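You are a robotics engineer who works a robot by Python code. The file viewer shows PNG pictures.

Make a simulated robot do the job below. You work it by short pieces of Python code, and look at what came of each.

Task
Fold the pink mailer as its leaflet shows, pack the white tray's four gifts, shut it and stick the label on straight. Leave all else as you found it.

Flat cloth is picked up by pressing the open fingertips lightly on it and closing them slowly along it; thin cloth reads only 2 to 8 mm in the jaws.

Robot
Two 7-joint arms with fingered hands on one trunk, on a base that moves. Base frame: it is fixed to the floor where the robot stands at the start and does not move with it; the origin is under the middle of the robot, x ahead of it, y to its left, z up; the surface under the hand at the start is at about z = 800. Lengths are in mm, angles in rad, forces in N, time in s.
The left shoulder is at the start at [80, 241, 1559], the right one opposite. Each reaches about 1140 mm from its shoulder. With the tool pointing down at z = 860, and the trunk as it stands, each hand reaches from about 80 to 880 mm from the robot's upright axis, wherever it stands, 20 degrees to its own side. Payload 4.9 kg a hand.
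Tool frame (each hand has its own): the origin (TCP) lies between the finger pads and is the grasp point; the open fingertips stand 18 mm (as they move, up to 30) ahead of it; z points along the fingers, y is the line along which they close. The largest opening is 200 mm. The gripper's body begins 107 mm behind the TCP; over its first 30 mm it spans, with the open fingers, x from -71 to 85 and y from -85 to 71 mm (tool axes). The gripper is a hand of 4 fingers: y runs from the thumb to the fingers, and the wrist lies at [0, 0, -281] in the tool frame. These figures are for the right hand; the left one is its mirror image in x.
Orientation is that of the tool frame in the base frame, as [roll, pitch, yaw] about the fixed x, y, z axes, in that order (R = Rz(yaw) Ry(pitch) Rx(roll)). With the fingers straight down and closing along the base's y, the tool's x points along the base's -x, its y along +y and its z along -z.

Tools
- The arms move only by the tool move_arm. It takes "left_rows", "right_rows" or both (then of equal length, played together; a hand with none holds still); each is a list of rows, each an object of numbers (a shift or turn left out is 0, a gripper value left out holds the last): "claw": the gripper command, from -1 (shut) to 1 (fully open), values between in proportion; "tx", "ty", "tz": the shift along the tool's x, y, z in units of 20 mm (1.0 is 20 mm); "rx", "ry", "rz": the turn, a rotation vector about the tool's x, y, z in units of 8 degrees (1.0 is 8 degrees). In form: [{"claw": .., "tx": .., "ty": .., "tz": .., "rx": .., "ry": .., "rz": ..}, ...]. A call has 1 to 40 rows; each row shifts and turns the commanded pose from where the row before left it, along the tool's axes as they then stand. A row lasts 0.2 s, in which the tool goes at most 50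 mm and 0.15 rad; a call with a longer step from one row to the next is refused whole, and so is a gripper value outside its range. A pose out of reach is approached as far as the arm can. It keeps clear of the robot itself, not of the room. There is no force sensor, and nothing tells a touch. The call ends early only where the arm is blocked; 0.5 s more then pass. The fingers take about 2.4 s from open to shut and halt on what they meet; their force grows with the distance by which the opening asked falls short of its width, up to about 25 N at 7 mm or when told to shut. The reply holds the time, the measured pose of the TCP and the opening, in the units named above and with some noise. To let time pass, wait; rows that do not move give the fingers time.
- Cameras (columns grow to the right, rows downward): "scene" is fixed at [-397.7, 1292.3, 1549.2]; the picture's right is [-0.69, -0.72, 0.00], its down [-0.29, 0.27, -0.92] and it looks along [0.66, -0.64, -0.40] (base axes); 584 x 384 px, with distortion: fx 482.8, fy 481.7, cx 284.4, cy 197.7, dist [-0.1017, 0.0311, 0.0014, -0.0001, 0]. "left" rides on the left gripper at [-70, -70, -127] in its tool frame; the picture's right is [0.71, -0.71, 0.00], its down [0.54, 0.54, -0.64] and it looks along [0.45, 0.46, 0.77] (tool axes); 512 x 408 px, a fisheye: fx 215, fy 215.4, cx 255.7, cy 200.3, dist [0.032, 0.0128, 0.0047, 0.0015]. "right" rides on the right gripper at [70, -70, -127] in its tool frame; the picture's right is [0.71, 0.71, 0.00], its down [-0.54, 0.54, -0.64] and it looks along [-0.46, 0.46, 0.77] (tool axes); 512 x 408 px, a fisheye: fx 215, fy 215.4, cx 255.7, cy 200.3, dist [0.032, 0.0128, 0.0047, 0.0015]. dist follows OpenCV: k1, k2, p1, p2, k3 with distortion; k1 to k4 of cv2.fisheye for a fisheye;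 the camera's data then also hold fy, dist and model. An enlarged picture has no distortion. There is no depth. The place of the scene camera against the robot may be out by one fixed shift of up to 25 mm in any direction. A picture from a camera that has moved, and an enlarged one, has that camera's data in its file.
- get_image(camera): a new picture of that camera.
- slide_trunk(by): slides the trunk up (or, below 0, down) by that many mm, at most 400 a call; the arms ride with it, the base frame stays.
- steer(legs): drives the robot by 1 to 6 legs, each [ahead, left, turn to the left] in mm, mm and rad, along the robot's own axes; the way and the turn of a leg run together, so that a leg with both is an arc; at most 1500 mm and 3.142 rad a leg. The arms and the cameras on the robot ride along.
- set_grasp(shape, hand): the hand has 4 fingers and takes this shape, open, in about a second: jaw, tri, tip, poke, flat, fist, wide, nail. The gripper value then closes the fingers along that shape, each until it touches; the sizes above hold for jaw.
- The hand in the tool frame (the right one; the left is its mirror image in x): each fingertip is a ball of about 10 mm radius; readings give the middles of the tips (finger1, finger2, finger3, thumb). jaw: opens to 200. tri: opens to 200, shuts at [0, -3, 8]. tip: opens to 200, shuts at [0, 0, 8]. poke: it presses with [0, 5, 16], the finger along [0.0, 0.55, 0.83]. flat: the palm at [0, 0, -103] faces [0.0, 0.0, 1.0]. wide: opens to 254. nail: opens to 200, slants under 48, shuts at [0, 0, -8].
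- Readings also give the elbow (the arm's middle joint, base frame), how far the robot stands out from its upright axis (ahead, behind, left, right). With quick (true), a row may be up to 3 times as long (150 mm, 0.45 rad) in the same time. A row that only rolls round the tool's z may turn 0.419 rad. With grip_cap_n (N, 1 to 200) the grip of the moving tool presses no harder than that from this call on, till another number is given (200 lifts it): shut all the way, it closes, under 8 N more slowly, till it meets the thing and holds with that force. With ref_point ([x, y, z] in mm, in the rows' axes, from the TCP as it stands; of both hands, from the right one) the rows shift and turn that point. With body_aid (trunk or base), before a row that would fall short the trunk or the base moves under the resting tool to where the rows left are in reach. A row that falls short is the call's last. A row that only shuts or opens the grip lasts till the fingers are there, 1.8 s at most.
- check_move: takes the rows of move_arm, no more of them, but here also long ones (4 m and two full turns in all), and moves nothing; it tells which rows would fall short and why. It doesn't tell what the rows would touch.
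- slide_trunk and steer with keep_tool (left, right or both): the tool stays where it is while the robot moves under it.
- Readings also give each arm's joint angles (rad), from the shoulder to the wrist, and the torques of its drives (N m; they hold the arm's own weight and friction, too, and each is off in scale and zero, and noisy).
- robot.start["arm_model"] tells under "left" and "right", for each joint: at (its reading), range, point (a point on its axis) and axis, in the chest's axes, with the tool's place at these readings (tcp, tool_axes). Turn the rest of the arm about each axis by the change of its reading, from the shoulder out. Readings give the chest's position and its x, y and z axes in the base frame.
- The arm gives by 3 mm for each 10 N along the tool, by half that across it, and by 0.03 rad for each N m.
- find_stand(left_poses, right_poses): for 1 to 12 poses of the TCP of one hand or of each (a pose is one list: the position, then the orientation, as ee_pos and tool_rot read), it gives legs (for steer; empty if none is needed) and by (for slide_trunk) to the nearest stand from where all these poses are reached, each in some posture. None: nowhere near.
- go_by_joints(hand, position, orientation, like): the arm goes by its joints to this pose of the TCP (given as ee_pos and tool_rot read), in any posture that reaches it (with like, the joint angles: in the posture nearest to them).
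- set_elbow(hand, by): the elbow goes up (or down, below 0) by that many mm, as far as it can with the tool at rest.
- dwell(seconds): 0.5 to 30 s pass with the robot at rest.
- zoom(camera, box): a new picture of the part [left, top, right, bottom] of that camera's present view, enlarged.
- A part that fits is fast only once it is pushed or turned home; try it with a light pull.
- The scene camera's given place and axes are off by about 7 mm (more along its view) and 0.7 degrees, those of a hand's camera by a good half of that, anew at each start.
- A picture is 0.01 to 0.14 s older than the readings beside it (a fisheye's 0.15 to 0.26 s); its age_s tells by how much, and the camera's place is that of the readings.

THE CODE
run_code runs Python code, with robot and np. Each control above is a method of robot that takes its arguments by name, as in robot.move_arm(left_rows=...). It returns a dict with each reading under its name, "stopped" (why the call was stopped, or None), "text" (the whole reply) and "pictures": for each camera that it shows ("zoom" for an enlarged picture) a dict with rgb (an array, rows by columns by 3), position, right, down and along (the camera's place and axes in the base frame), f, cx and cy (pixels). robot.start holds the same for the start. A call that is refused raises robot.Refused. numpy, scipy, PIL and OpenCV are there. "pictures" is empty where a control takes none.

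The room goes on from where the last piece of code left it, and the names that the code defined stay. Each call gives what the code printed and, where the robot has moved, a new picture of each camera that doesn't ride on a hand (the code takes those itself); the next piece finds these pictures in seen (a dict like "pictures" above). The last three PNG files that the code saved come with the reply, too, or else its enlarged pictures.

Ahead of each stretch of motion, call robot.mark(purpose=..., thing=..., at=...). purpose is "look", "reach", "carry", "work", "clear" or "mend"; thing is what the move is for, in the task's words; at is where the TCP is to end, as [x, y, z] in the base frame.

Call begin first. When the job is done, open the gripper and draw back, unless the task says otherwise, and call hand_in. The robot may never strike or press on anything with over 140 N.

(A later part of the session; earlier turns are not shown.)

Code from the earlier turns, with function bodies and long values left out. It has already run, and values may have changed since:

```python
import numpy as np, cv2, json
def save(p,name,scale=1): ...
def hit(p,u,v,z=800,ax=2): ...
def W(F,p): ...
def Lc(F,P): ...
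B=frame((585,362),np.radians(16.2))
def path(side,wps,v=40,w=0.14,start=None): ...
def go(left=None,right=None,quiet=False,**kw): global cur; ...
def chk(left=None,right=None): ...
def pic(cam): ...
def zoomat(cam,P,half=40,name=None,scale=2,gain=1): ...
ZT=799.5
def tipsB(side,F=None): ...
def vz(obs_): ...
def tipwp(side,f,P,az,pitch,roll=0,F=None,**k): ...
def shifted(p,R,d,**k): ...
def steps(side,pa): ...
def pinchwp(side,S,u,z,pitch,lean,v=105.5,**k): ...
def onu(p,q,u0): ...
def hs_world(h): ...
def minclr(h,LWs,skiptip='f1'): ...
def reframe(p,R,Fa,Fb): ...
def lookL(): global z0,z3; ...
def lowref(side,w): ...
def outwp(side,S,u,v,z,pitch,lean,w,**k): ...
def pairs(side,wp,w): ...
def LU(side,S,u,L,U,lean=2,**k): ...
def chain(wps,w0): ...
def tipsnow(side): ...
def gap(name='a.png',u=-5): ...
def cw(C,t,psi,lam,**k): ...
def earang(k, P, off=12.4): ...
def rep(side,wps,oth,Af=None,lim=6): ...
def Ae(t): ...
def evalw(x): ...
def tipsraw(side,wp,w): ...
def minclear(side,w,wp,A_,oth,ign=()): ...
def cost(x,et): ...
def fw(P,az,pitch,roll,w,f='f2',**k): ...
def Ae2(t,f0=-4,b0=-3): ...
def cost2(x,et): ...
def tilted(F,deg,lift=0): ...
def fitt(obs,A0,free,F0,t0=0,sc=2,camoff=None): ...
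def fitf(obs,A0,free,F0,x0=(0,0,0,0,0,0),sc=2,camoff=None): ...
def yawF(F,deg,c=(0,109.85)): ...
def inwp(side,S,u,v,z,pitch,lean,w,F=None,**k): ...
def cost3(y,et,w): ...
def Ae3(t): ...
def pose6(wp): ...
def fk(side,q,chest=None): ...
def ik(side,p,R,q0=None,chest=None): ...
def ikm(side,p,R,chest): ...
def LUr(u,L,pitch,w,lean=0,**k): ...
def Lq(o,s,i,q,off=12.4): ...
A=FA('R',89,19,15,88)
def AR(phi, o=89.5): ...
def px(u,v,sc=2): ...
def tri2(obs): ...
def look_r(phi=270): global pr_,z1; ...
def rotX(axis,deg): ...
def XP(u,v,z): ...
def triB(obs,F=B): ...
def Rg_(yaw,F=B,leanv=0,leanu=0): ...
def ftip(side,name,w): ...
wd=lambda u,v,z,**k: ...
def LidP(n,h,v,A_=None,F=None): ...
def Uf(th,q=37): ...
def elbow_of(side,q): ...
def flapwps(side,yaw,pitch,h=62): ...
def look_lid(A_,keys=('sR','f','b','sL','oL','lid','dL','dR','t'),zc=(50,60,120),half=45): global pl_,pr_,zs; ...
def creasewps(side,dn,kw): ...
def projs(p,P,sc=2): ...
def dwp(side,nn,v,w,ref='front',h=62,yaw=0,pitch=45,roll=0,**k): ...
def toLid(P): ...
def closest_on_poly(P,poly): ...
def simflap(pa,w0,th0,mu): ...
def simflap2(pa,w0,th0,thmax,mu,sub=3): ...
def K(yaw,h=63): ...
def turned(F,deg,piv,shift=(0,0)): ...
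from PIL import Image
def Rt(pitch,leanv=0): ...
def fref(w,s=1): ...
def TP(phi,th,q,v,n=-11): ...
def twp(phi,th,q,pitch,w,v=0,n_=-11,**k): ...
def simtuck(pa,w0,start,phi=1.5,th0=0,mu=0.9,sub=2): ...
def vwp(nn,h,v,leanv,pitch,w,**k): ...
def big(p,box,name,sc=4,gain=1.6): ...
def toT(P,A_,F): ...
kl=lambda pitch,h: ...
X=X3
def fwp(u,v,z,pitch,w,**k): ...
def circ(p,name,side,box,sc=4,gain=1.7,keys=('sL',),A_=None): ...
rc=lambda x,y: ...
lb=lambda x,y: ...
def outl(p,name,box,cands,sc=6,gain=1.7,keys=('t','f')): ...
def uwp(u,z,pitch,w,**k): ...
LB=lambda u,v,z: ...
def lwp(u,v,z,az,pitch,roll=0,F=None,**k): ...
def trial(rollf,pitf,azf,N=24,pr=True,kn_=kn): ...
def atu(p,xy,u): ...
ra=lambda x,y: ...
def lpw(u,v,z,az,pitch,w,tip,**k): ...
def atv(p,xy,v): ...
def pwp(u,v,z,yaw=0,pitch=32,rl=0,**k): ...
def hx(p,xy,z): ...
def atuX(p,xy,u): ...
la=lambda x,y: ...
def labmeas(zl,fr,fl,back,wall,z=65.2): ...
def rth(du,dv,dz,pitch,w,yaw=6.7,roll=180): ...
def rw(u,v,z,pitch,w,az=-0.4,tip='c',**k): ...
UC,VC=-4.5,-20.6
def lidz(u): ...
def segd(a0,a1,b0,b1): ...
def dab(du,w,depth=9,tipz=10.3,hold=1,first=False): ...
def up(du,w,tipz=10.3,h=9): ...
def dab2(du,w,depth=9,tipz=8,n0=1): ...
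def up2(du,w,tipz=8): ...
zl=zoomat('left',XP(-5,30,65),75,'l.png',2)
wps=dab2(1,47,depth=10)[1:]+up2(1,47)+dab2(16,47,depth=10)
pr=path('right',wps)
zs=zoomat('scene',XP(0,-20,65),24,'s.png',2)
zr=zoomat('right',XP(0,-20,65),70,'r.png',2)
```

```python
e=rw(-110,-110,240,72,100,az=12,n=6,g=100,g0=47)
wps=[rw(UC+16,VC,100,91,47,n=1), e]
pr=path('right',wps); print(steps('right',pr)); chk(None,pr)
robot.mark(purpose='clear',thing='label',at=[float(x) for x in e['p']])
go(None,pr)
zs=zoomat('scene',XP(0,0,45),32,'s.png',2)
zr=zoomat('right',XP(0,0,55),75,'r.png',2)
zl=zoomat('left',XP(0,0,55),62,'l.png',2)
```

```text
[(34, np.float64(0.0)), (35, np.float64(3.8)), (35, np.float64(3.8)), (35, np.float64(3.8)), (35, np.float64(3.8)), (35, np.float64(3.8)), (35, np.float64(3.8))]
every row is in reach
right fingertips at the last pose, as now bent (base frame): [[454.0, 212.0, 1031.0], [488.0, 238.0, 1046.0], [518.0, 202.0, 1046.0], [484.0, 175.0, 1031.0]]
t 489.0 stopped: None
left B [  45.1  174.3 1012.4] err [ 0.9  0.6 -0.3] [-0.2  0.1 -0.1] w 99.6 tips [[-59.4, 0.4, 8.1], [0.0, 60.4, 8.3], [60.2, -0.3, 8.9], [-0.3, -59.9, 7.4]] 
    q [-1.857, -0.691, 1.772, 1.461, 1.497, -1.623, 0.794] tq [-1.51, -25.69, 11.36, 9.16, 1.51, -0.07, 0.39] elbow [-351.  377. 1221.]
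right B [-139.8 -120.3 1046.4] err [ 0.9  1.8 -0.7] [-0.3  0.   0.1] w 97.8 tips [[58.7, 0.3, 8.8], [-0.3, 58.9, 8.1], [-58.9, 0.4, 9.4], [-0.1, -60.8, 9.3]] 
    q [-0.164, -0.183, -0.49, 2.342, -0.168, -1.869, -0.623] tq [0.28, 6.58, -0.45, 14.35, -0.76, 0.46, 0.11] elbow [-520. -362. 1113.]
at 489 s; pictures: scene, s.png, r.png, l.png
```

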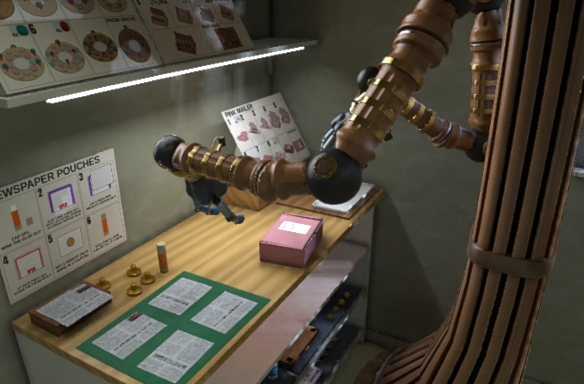

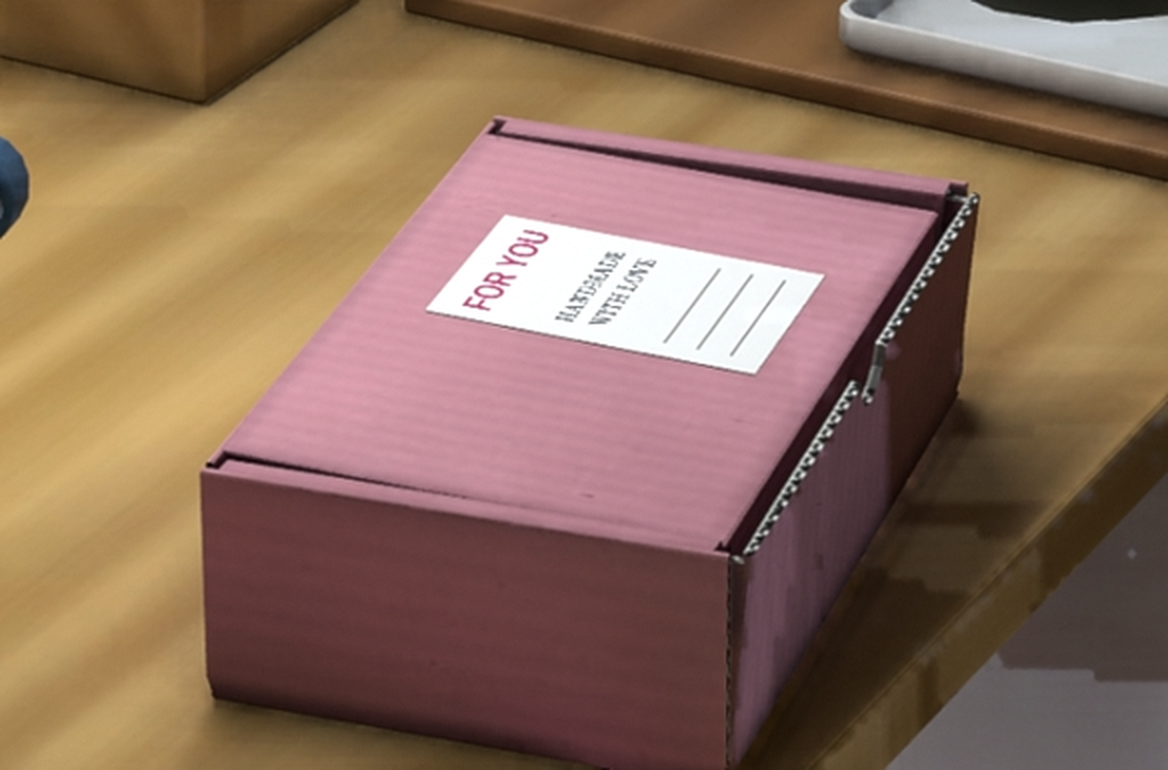

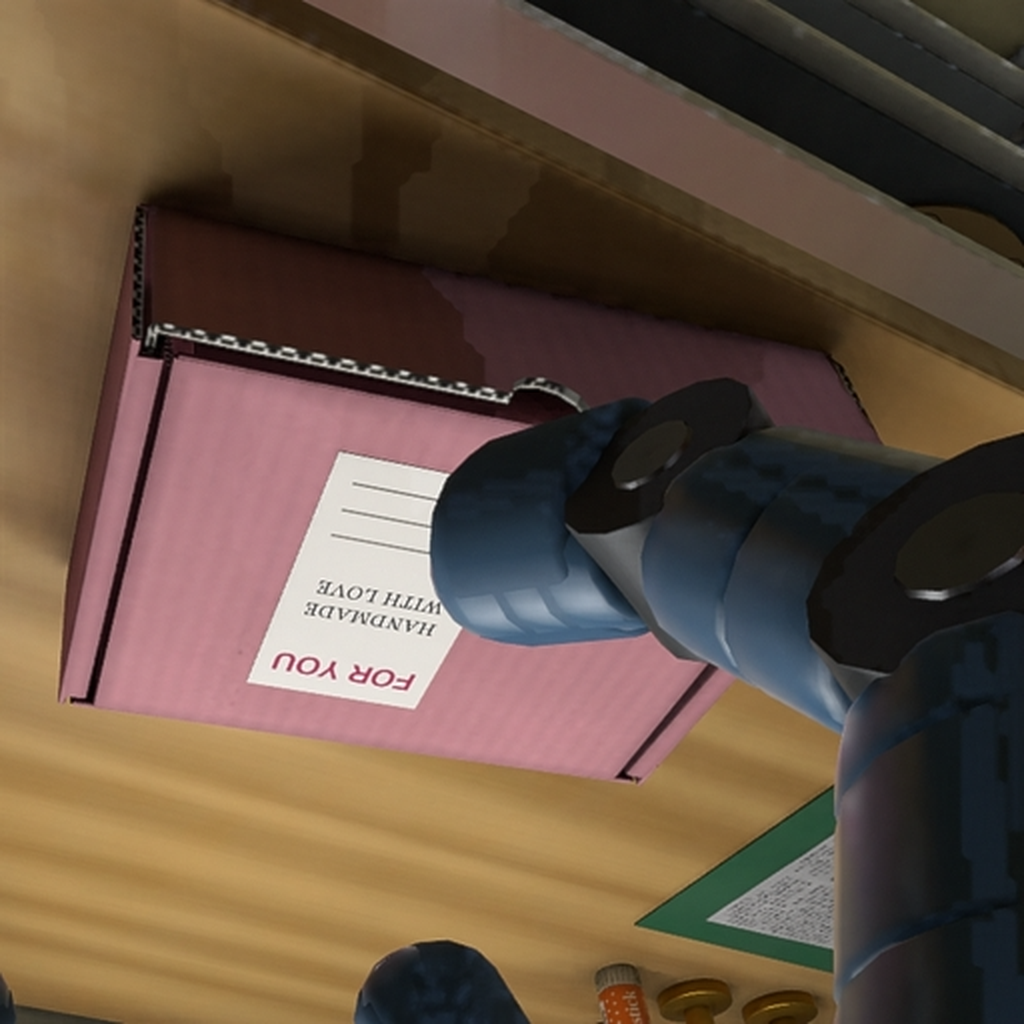

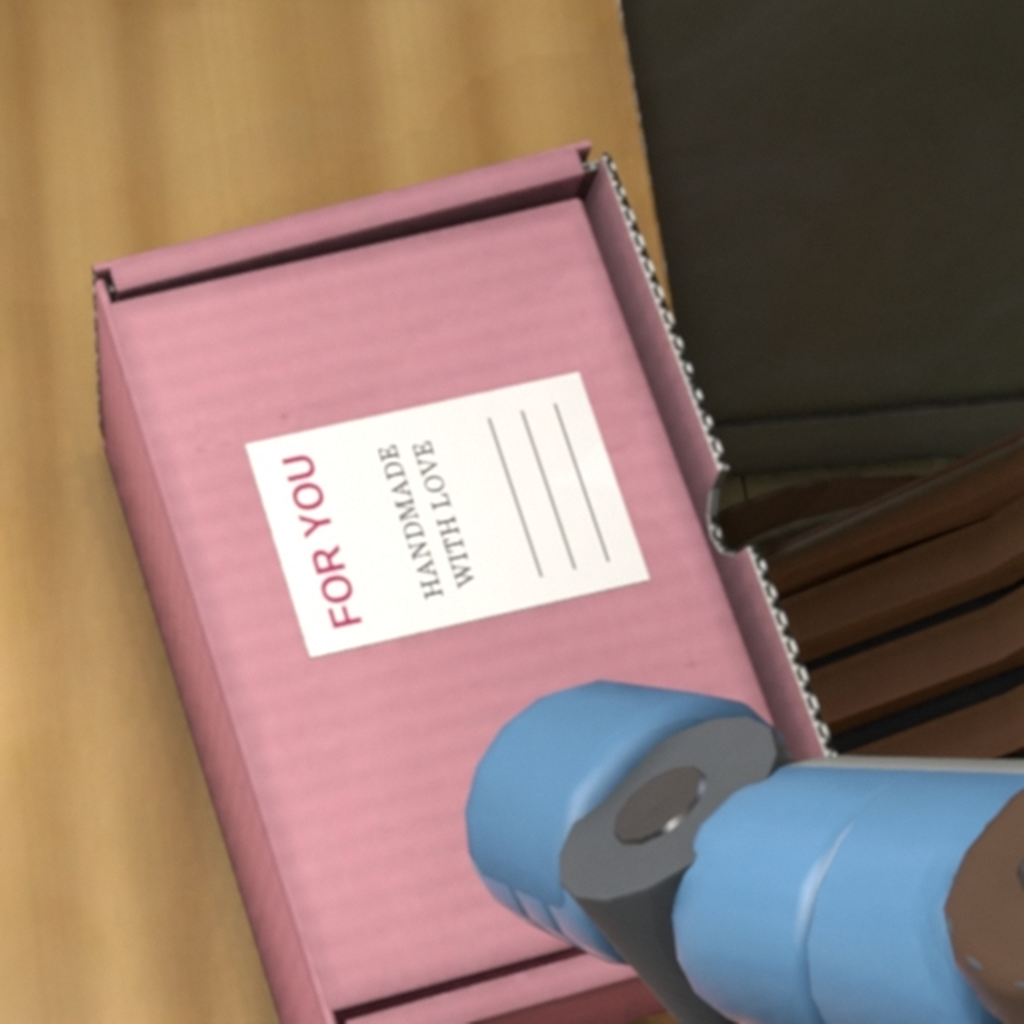

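```python
def hl(xy):
    z=63.5
    for _ in range(3): P=hx(zl,xy,z); z=lidz(P[0])+0.2
    return Lc(X,hit(zl,*px(*xy),ZT+z))-[0,0,ZT]
c=[hl(xy) for xy in [(246,444),(579,373),(650,578),(310,657)]]
ld=[hl(xy) for xy in [(116,301),(578,197),(771,727),(345,1012)]]
print(np.round(c,1)); print(np.round(ld,1))
ang=lambda a,b: np.degrees(np.arctan2(b[1]-a[1],b[0]-a[0]))
print('label long edges',ang(c[1],c[0]).round(1),ang(c[2],c[3]).round(1),'short',(ang(c[0],c[3])-90).round(1),(ang(c[1],c[2])-90).round(1))
print('lid side',ang(ld[1],ld[0]).round(1),'front',(ang(ld[1],ld[2])-90).round(1),'back',(ang(ld[0],ld[3])-90).round(1))
a=robot.start['pictures']['scene']['rgb']; b=robot.get_image(camera='scene')['pictures']['scene']['rgb']
Image.fromarray(np.vstack([a,b])).resize((584*2,384*4),Image.LANCZOS).save('cmp.png')
save(pic('right'),'r.png',2)
zz=zoomat('right',W(B,[230,-330,960]),70,'leaf.png',2)
```

```text
[[ 39.7 -53.3  64.8]
 [-50.  -50.6  62.4]
 [-49.    8.7  62.5]
 [ 41.    6.7  64.9]]
[[  60.6 -100.9   65.4]
 [ -66.3  -99.8   62. ]
 [ -65.4   54.8   62. ]
 [  59.7   96.3   65.4]]
label long edges -1.7 -1.3 short -1.2 -0.9
lid side -0.5 front -0.4 back 0.3
at 489 s; pictures: cmp.png, r.png, leaf.png
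```

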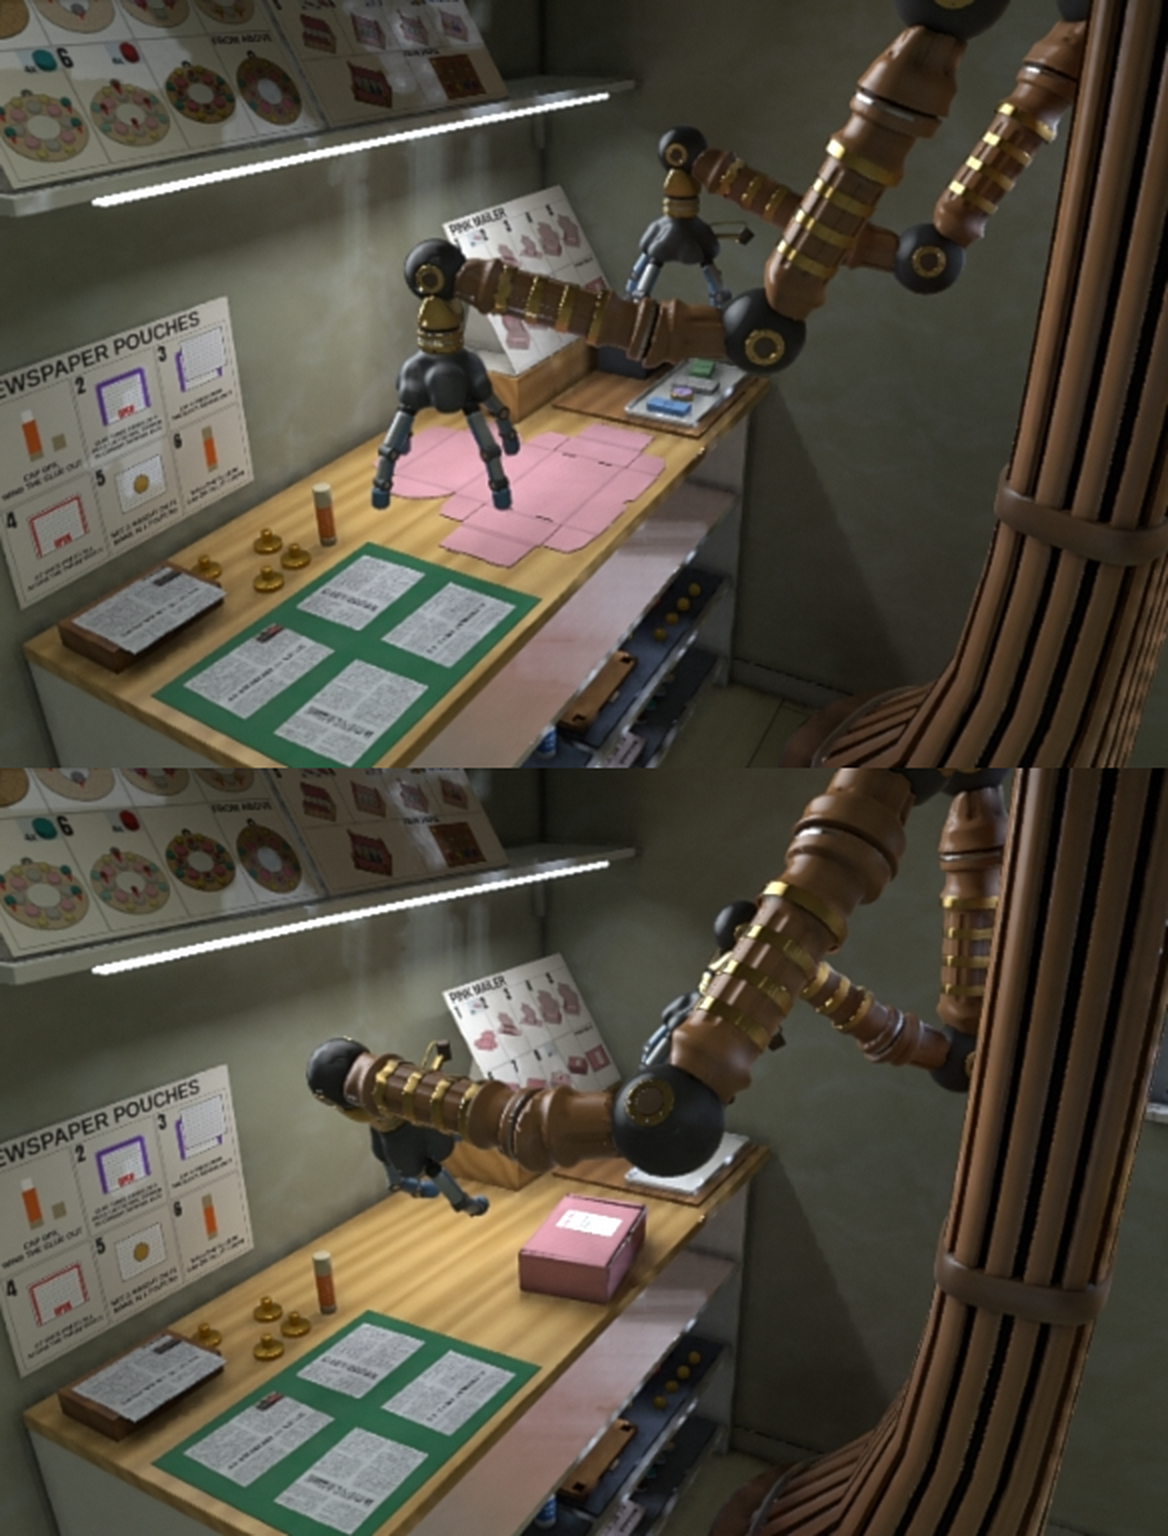

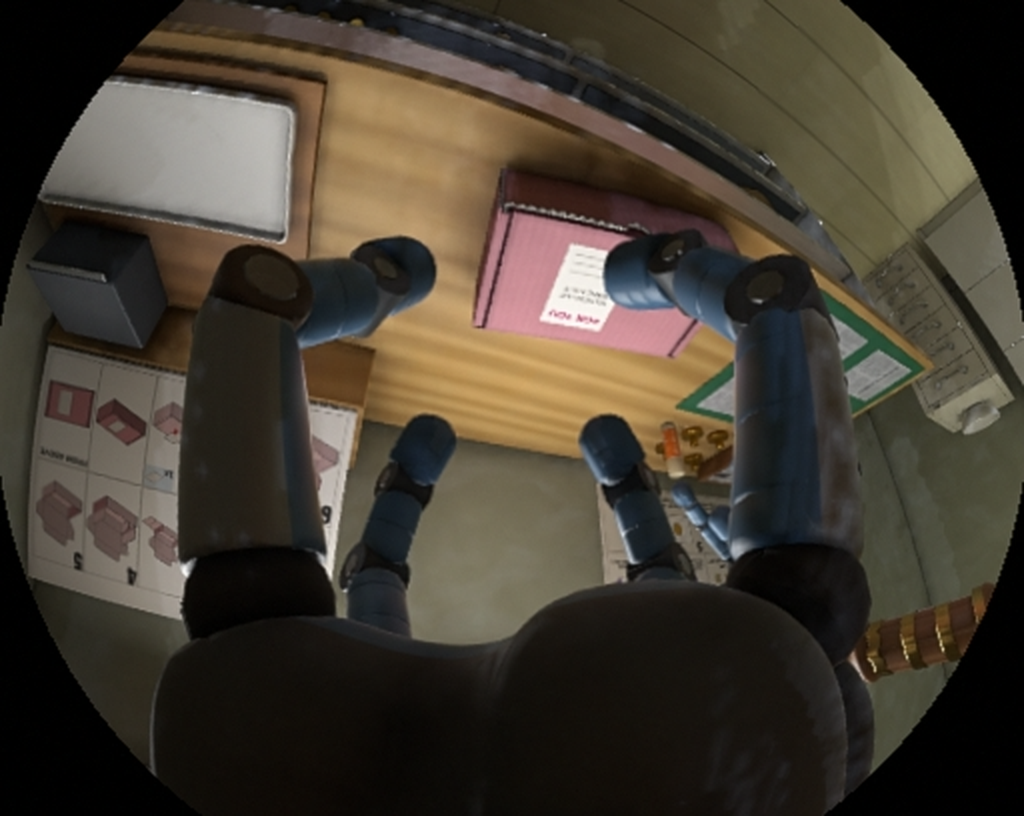

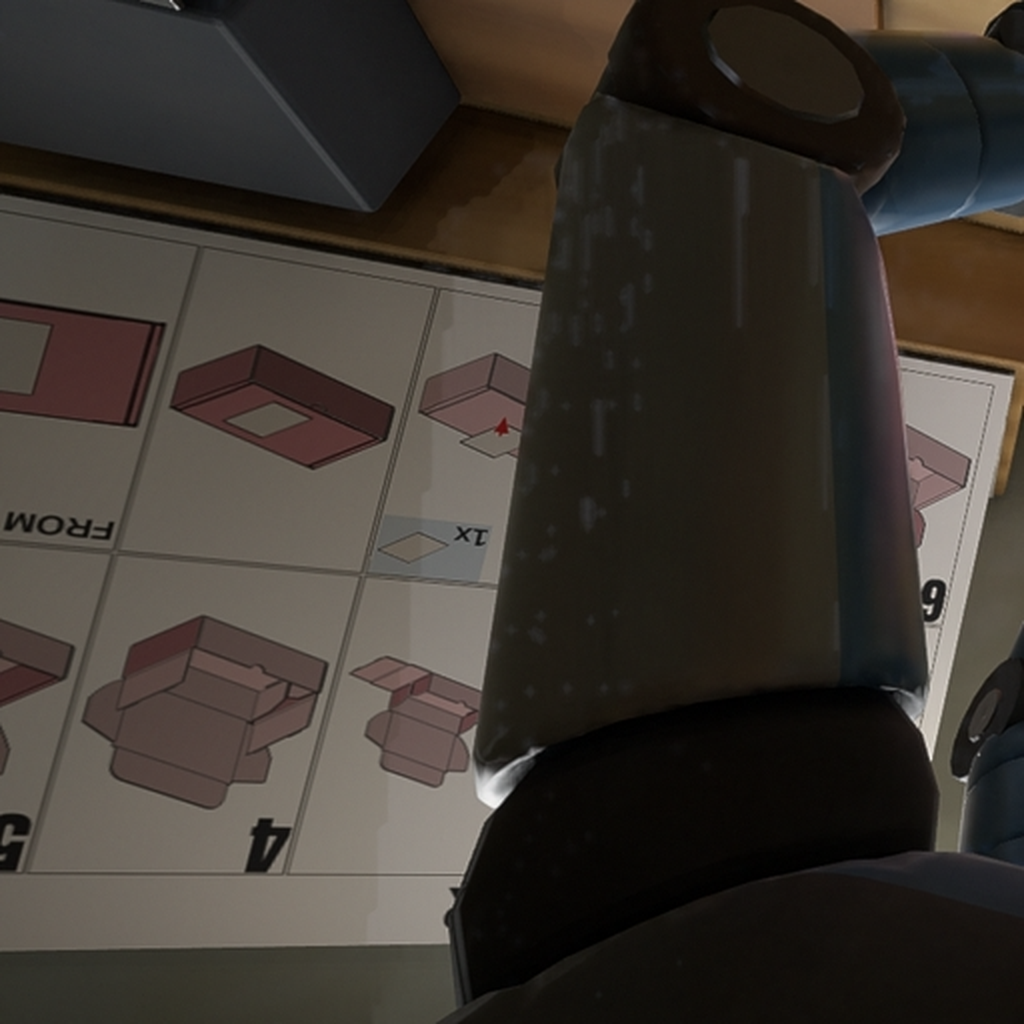

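Request:
hand_in()

```text
Handed in.
```

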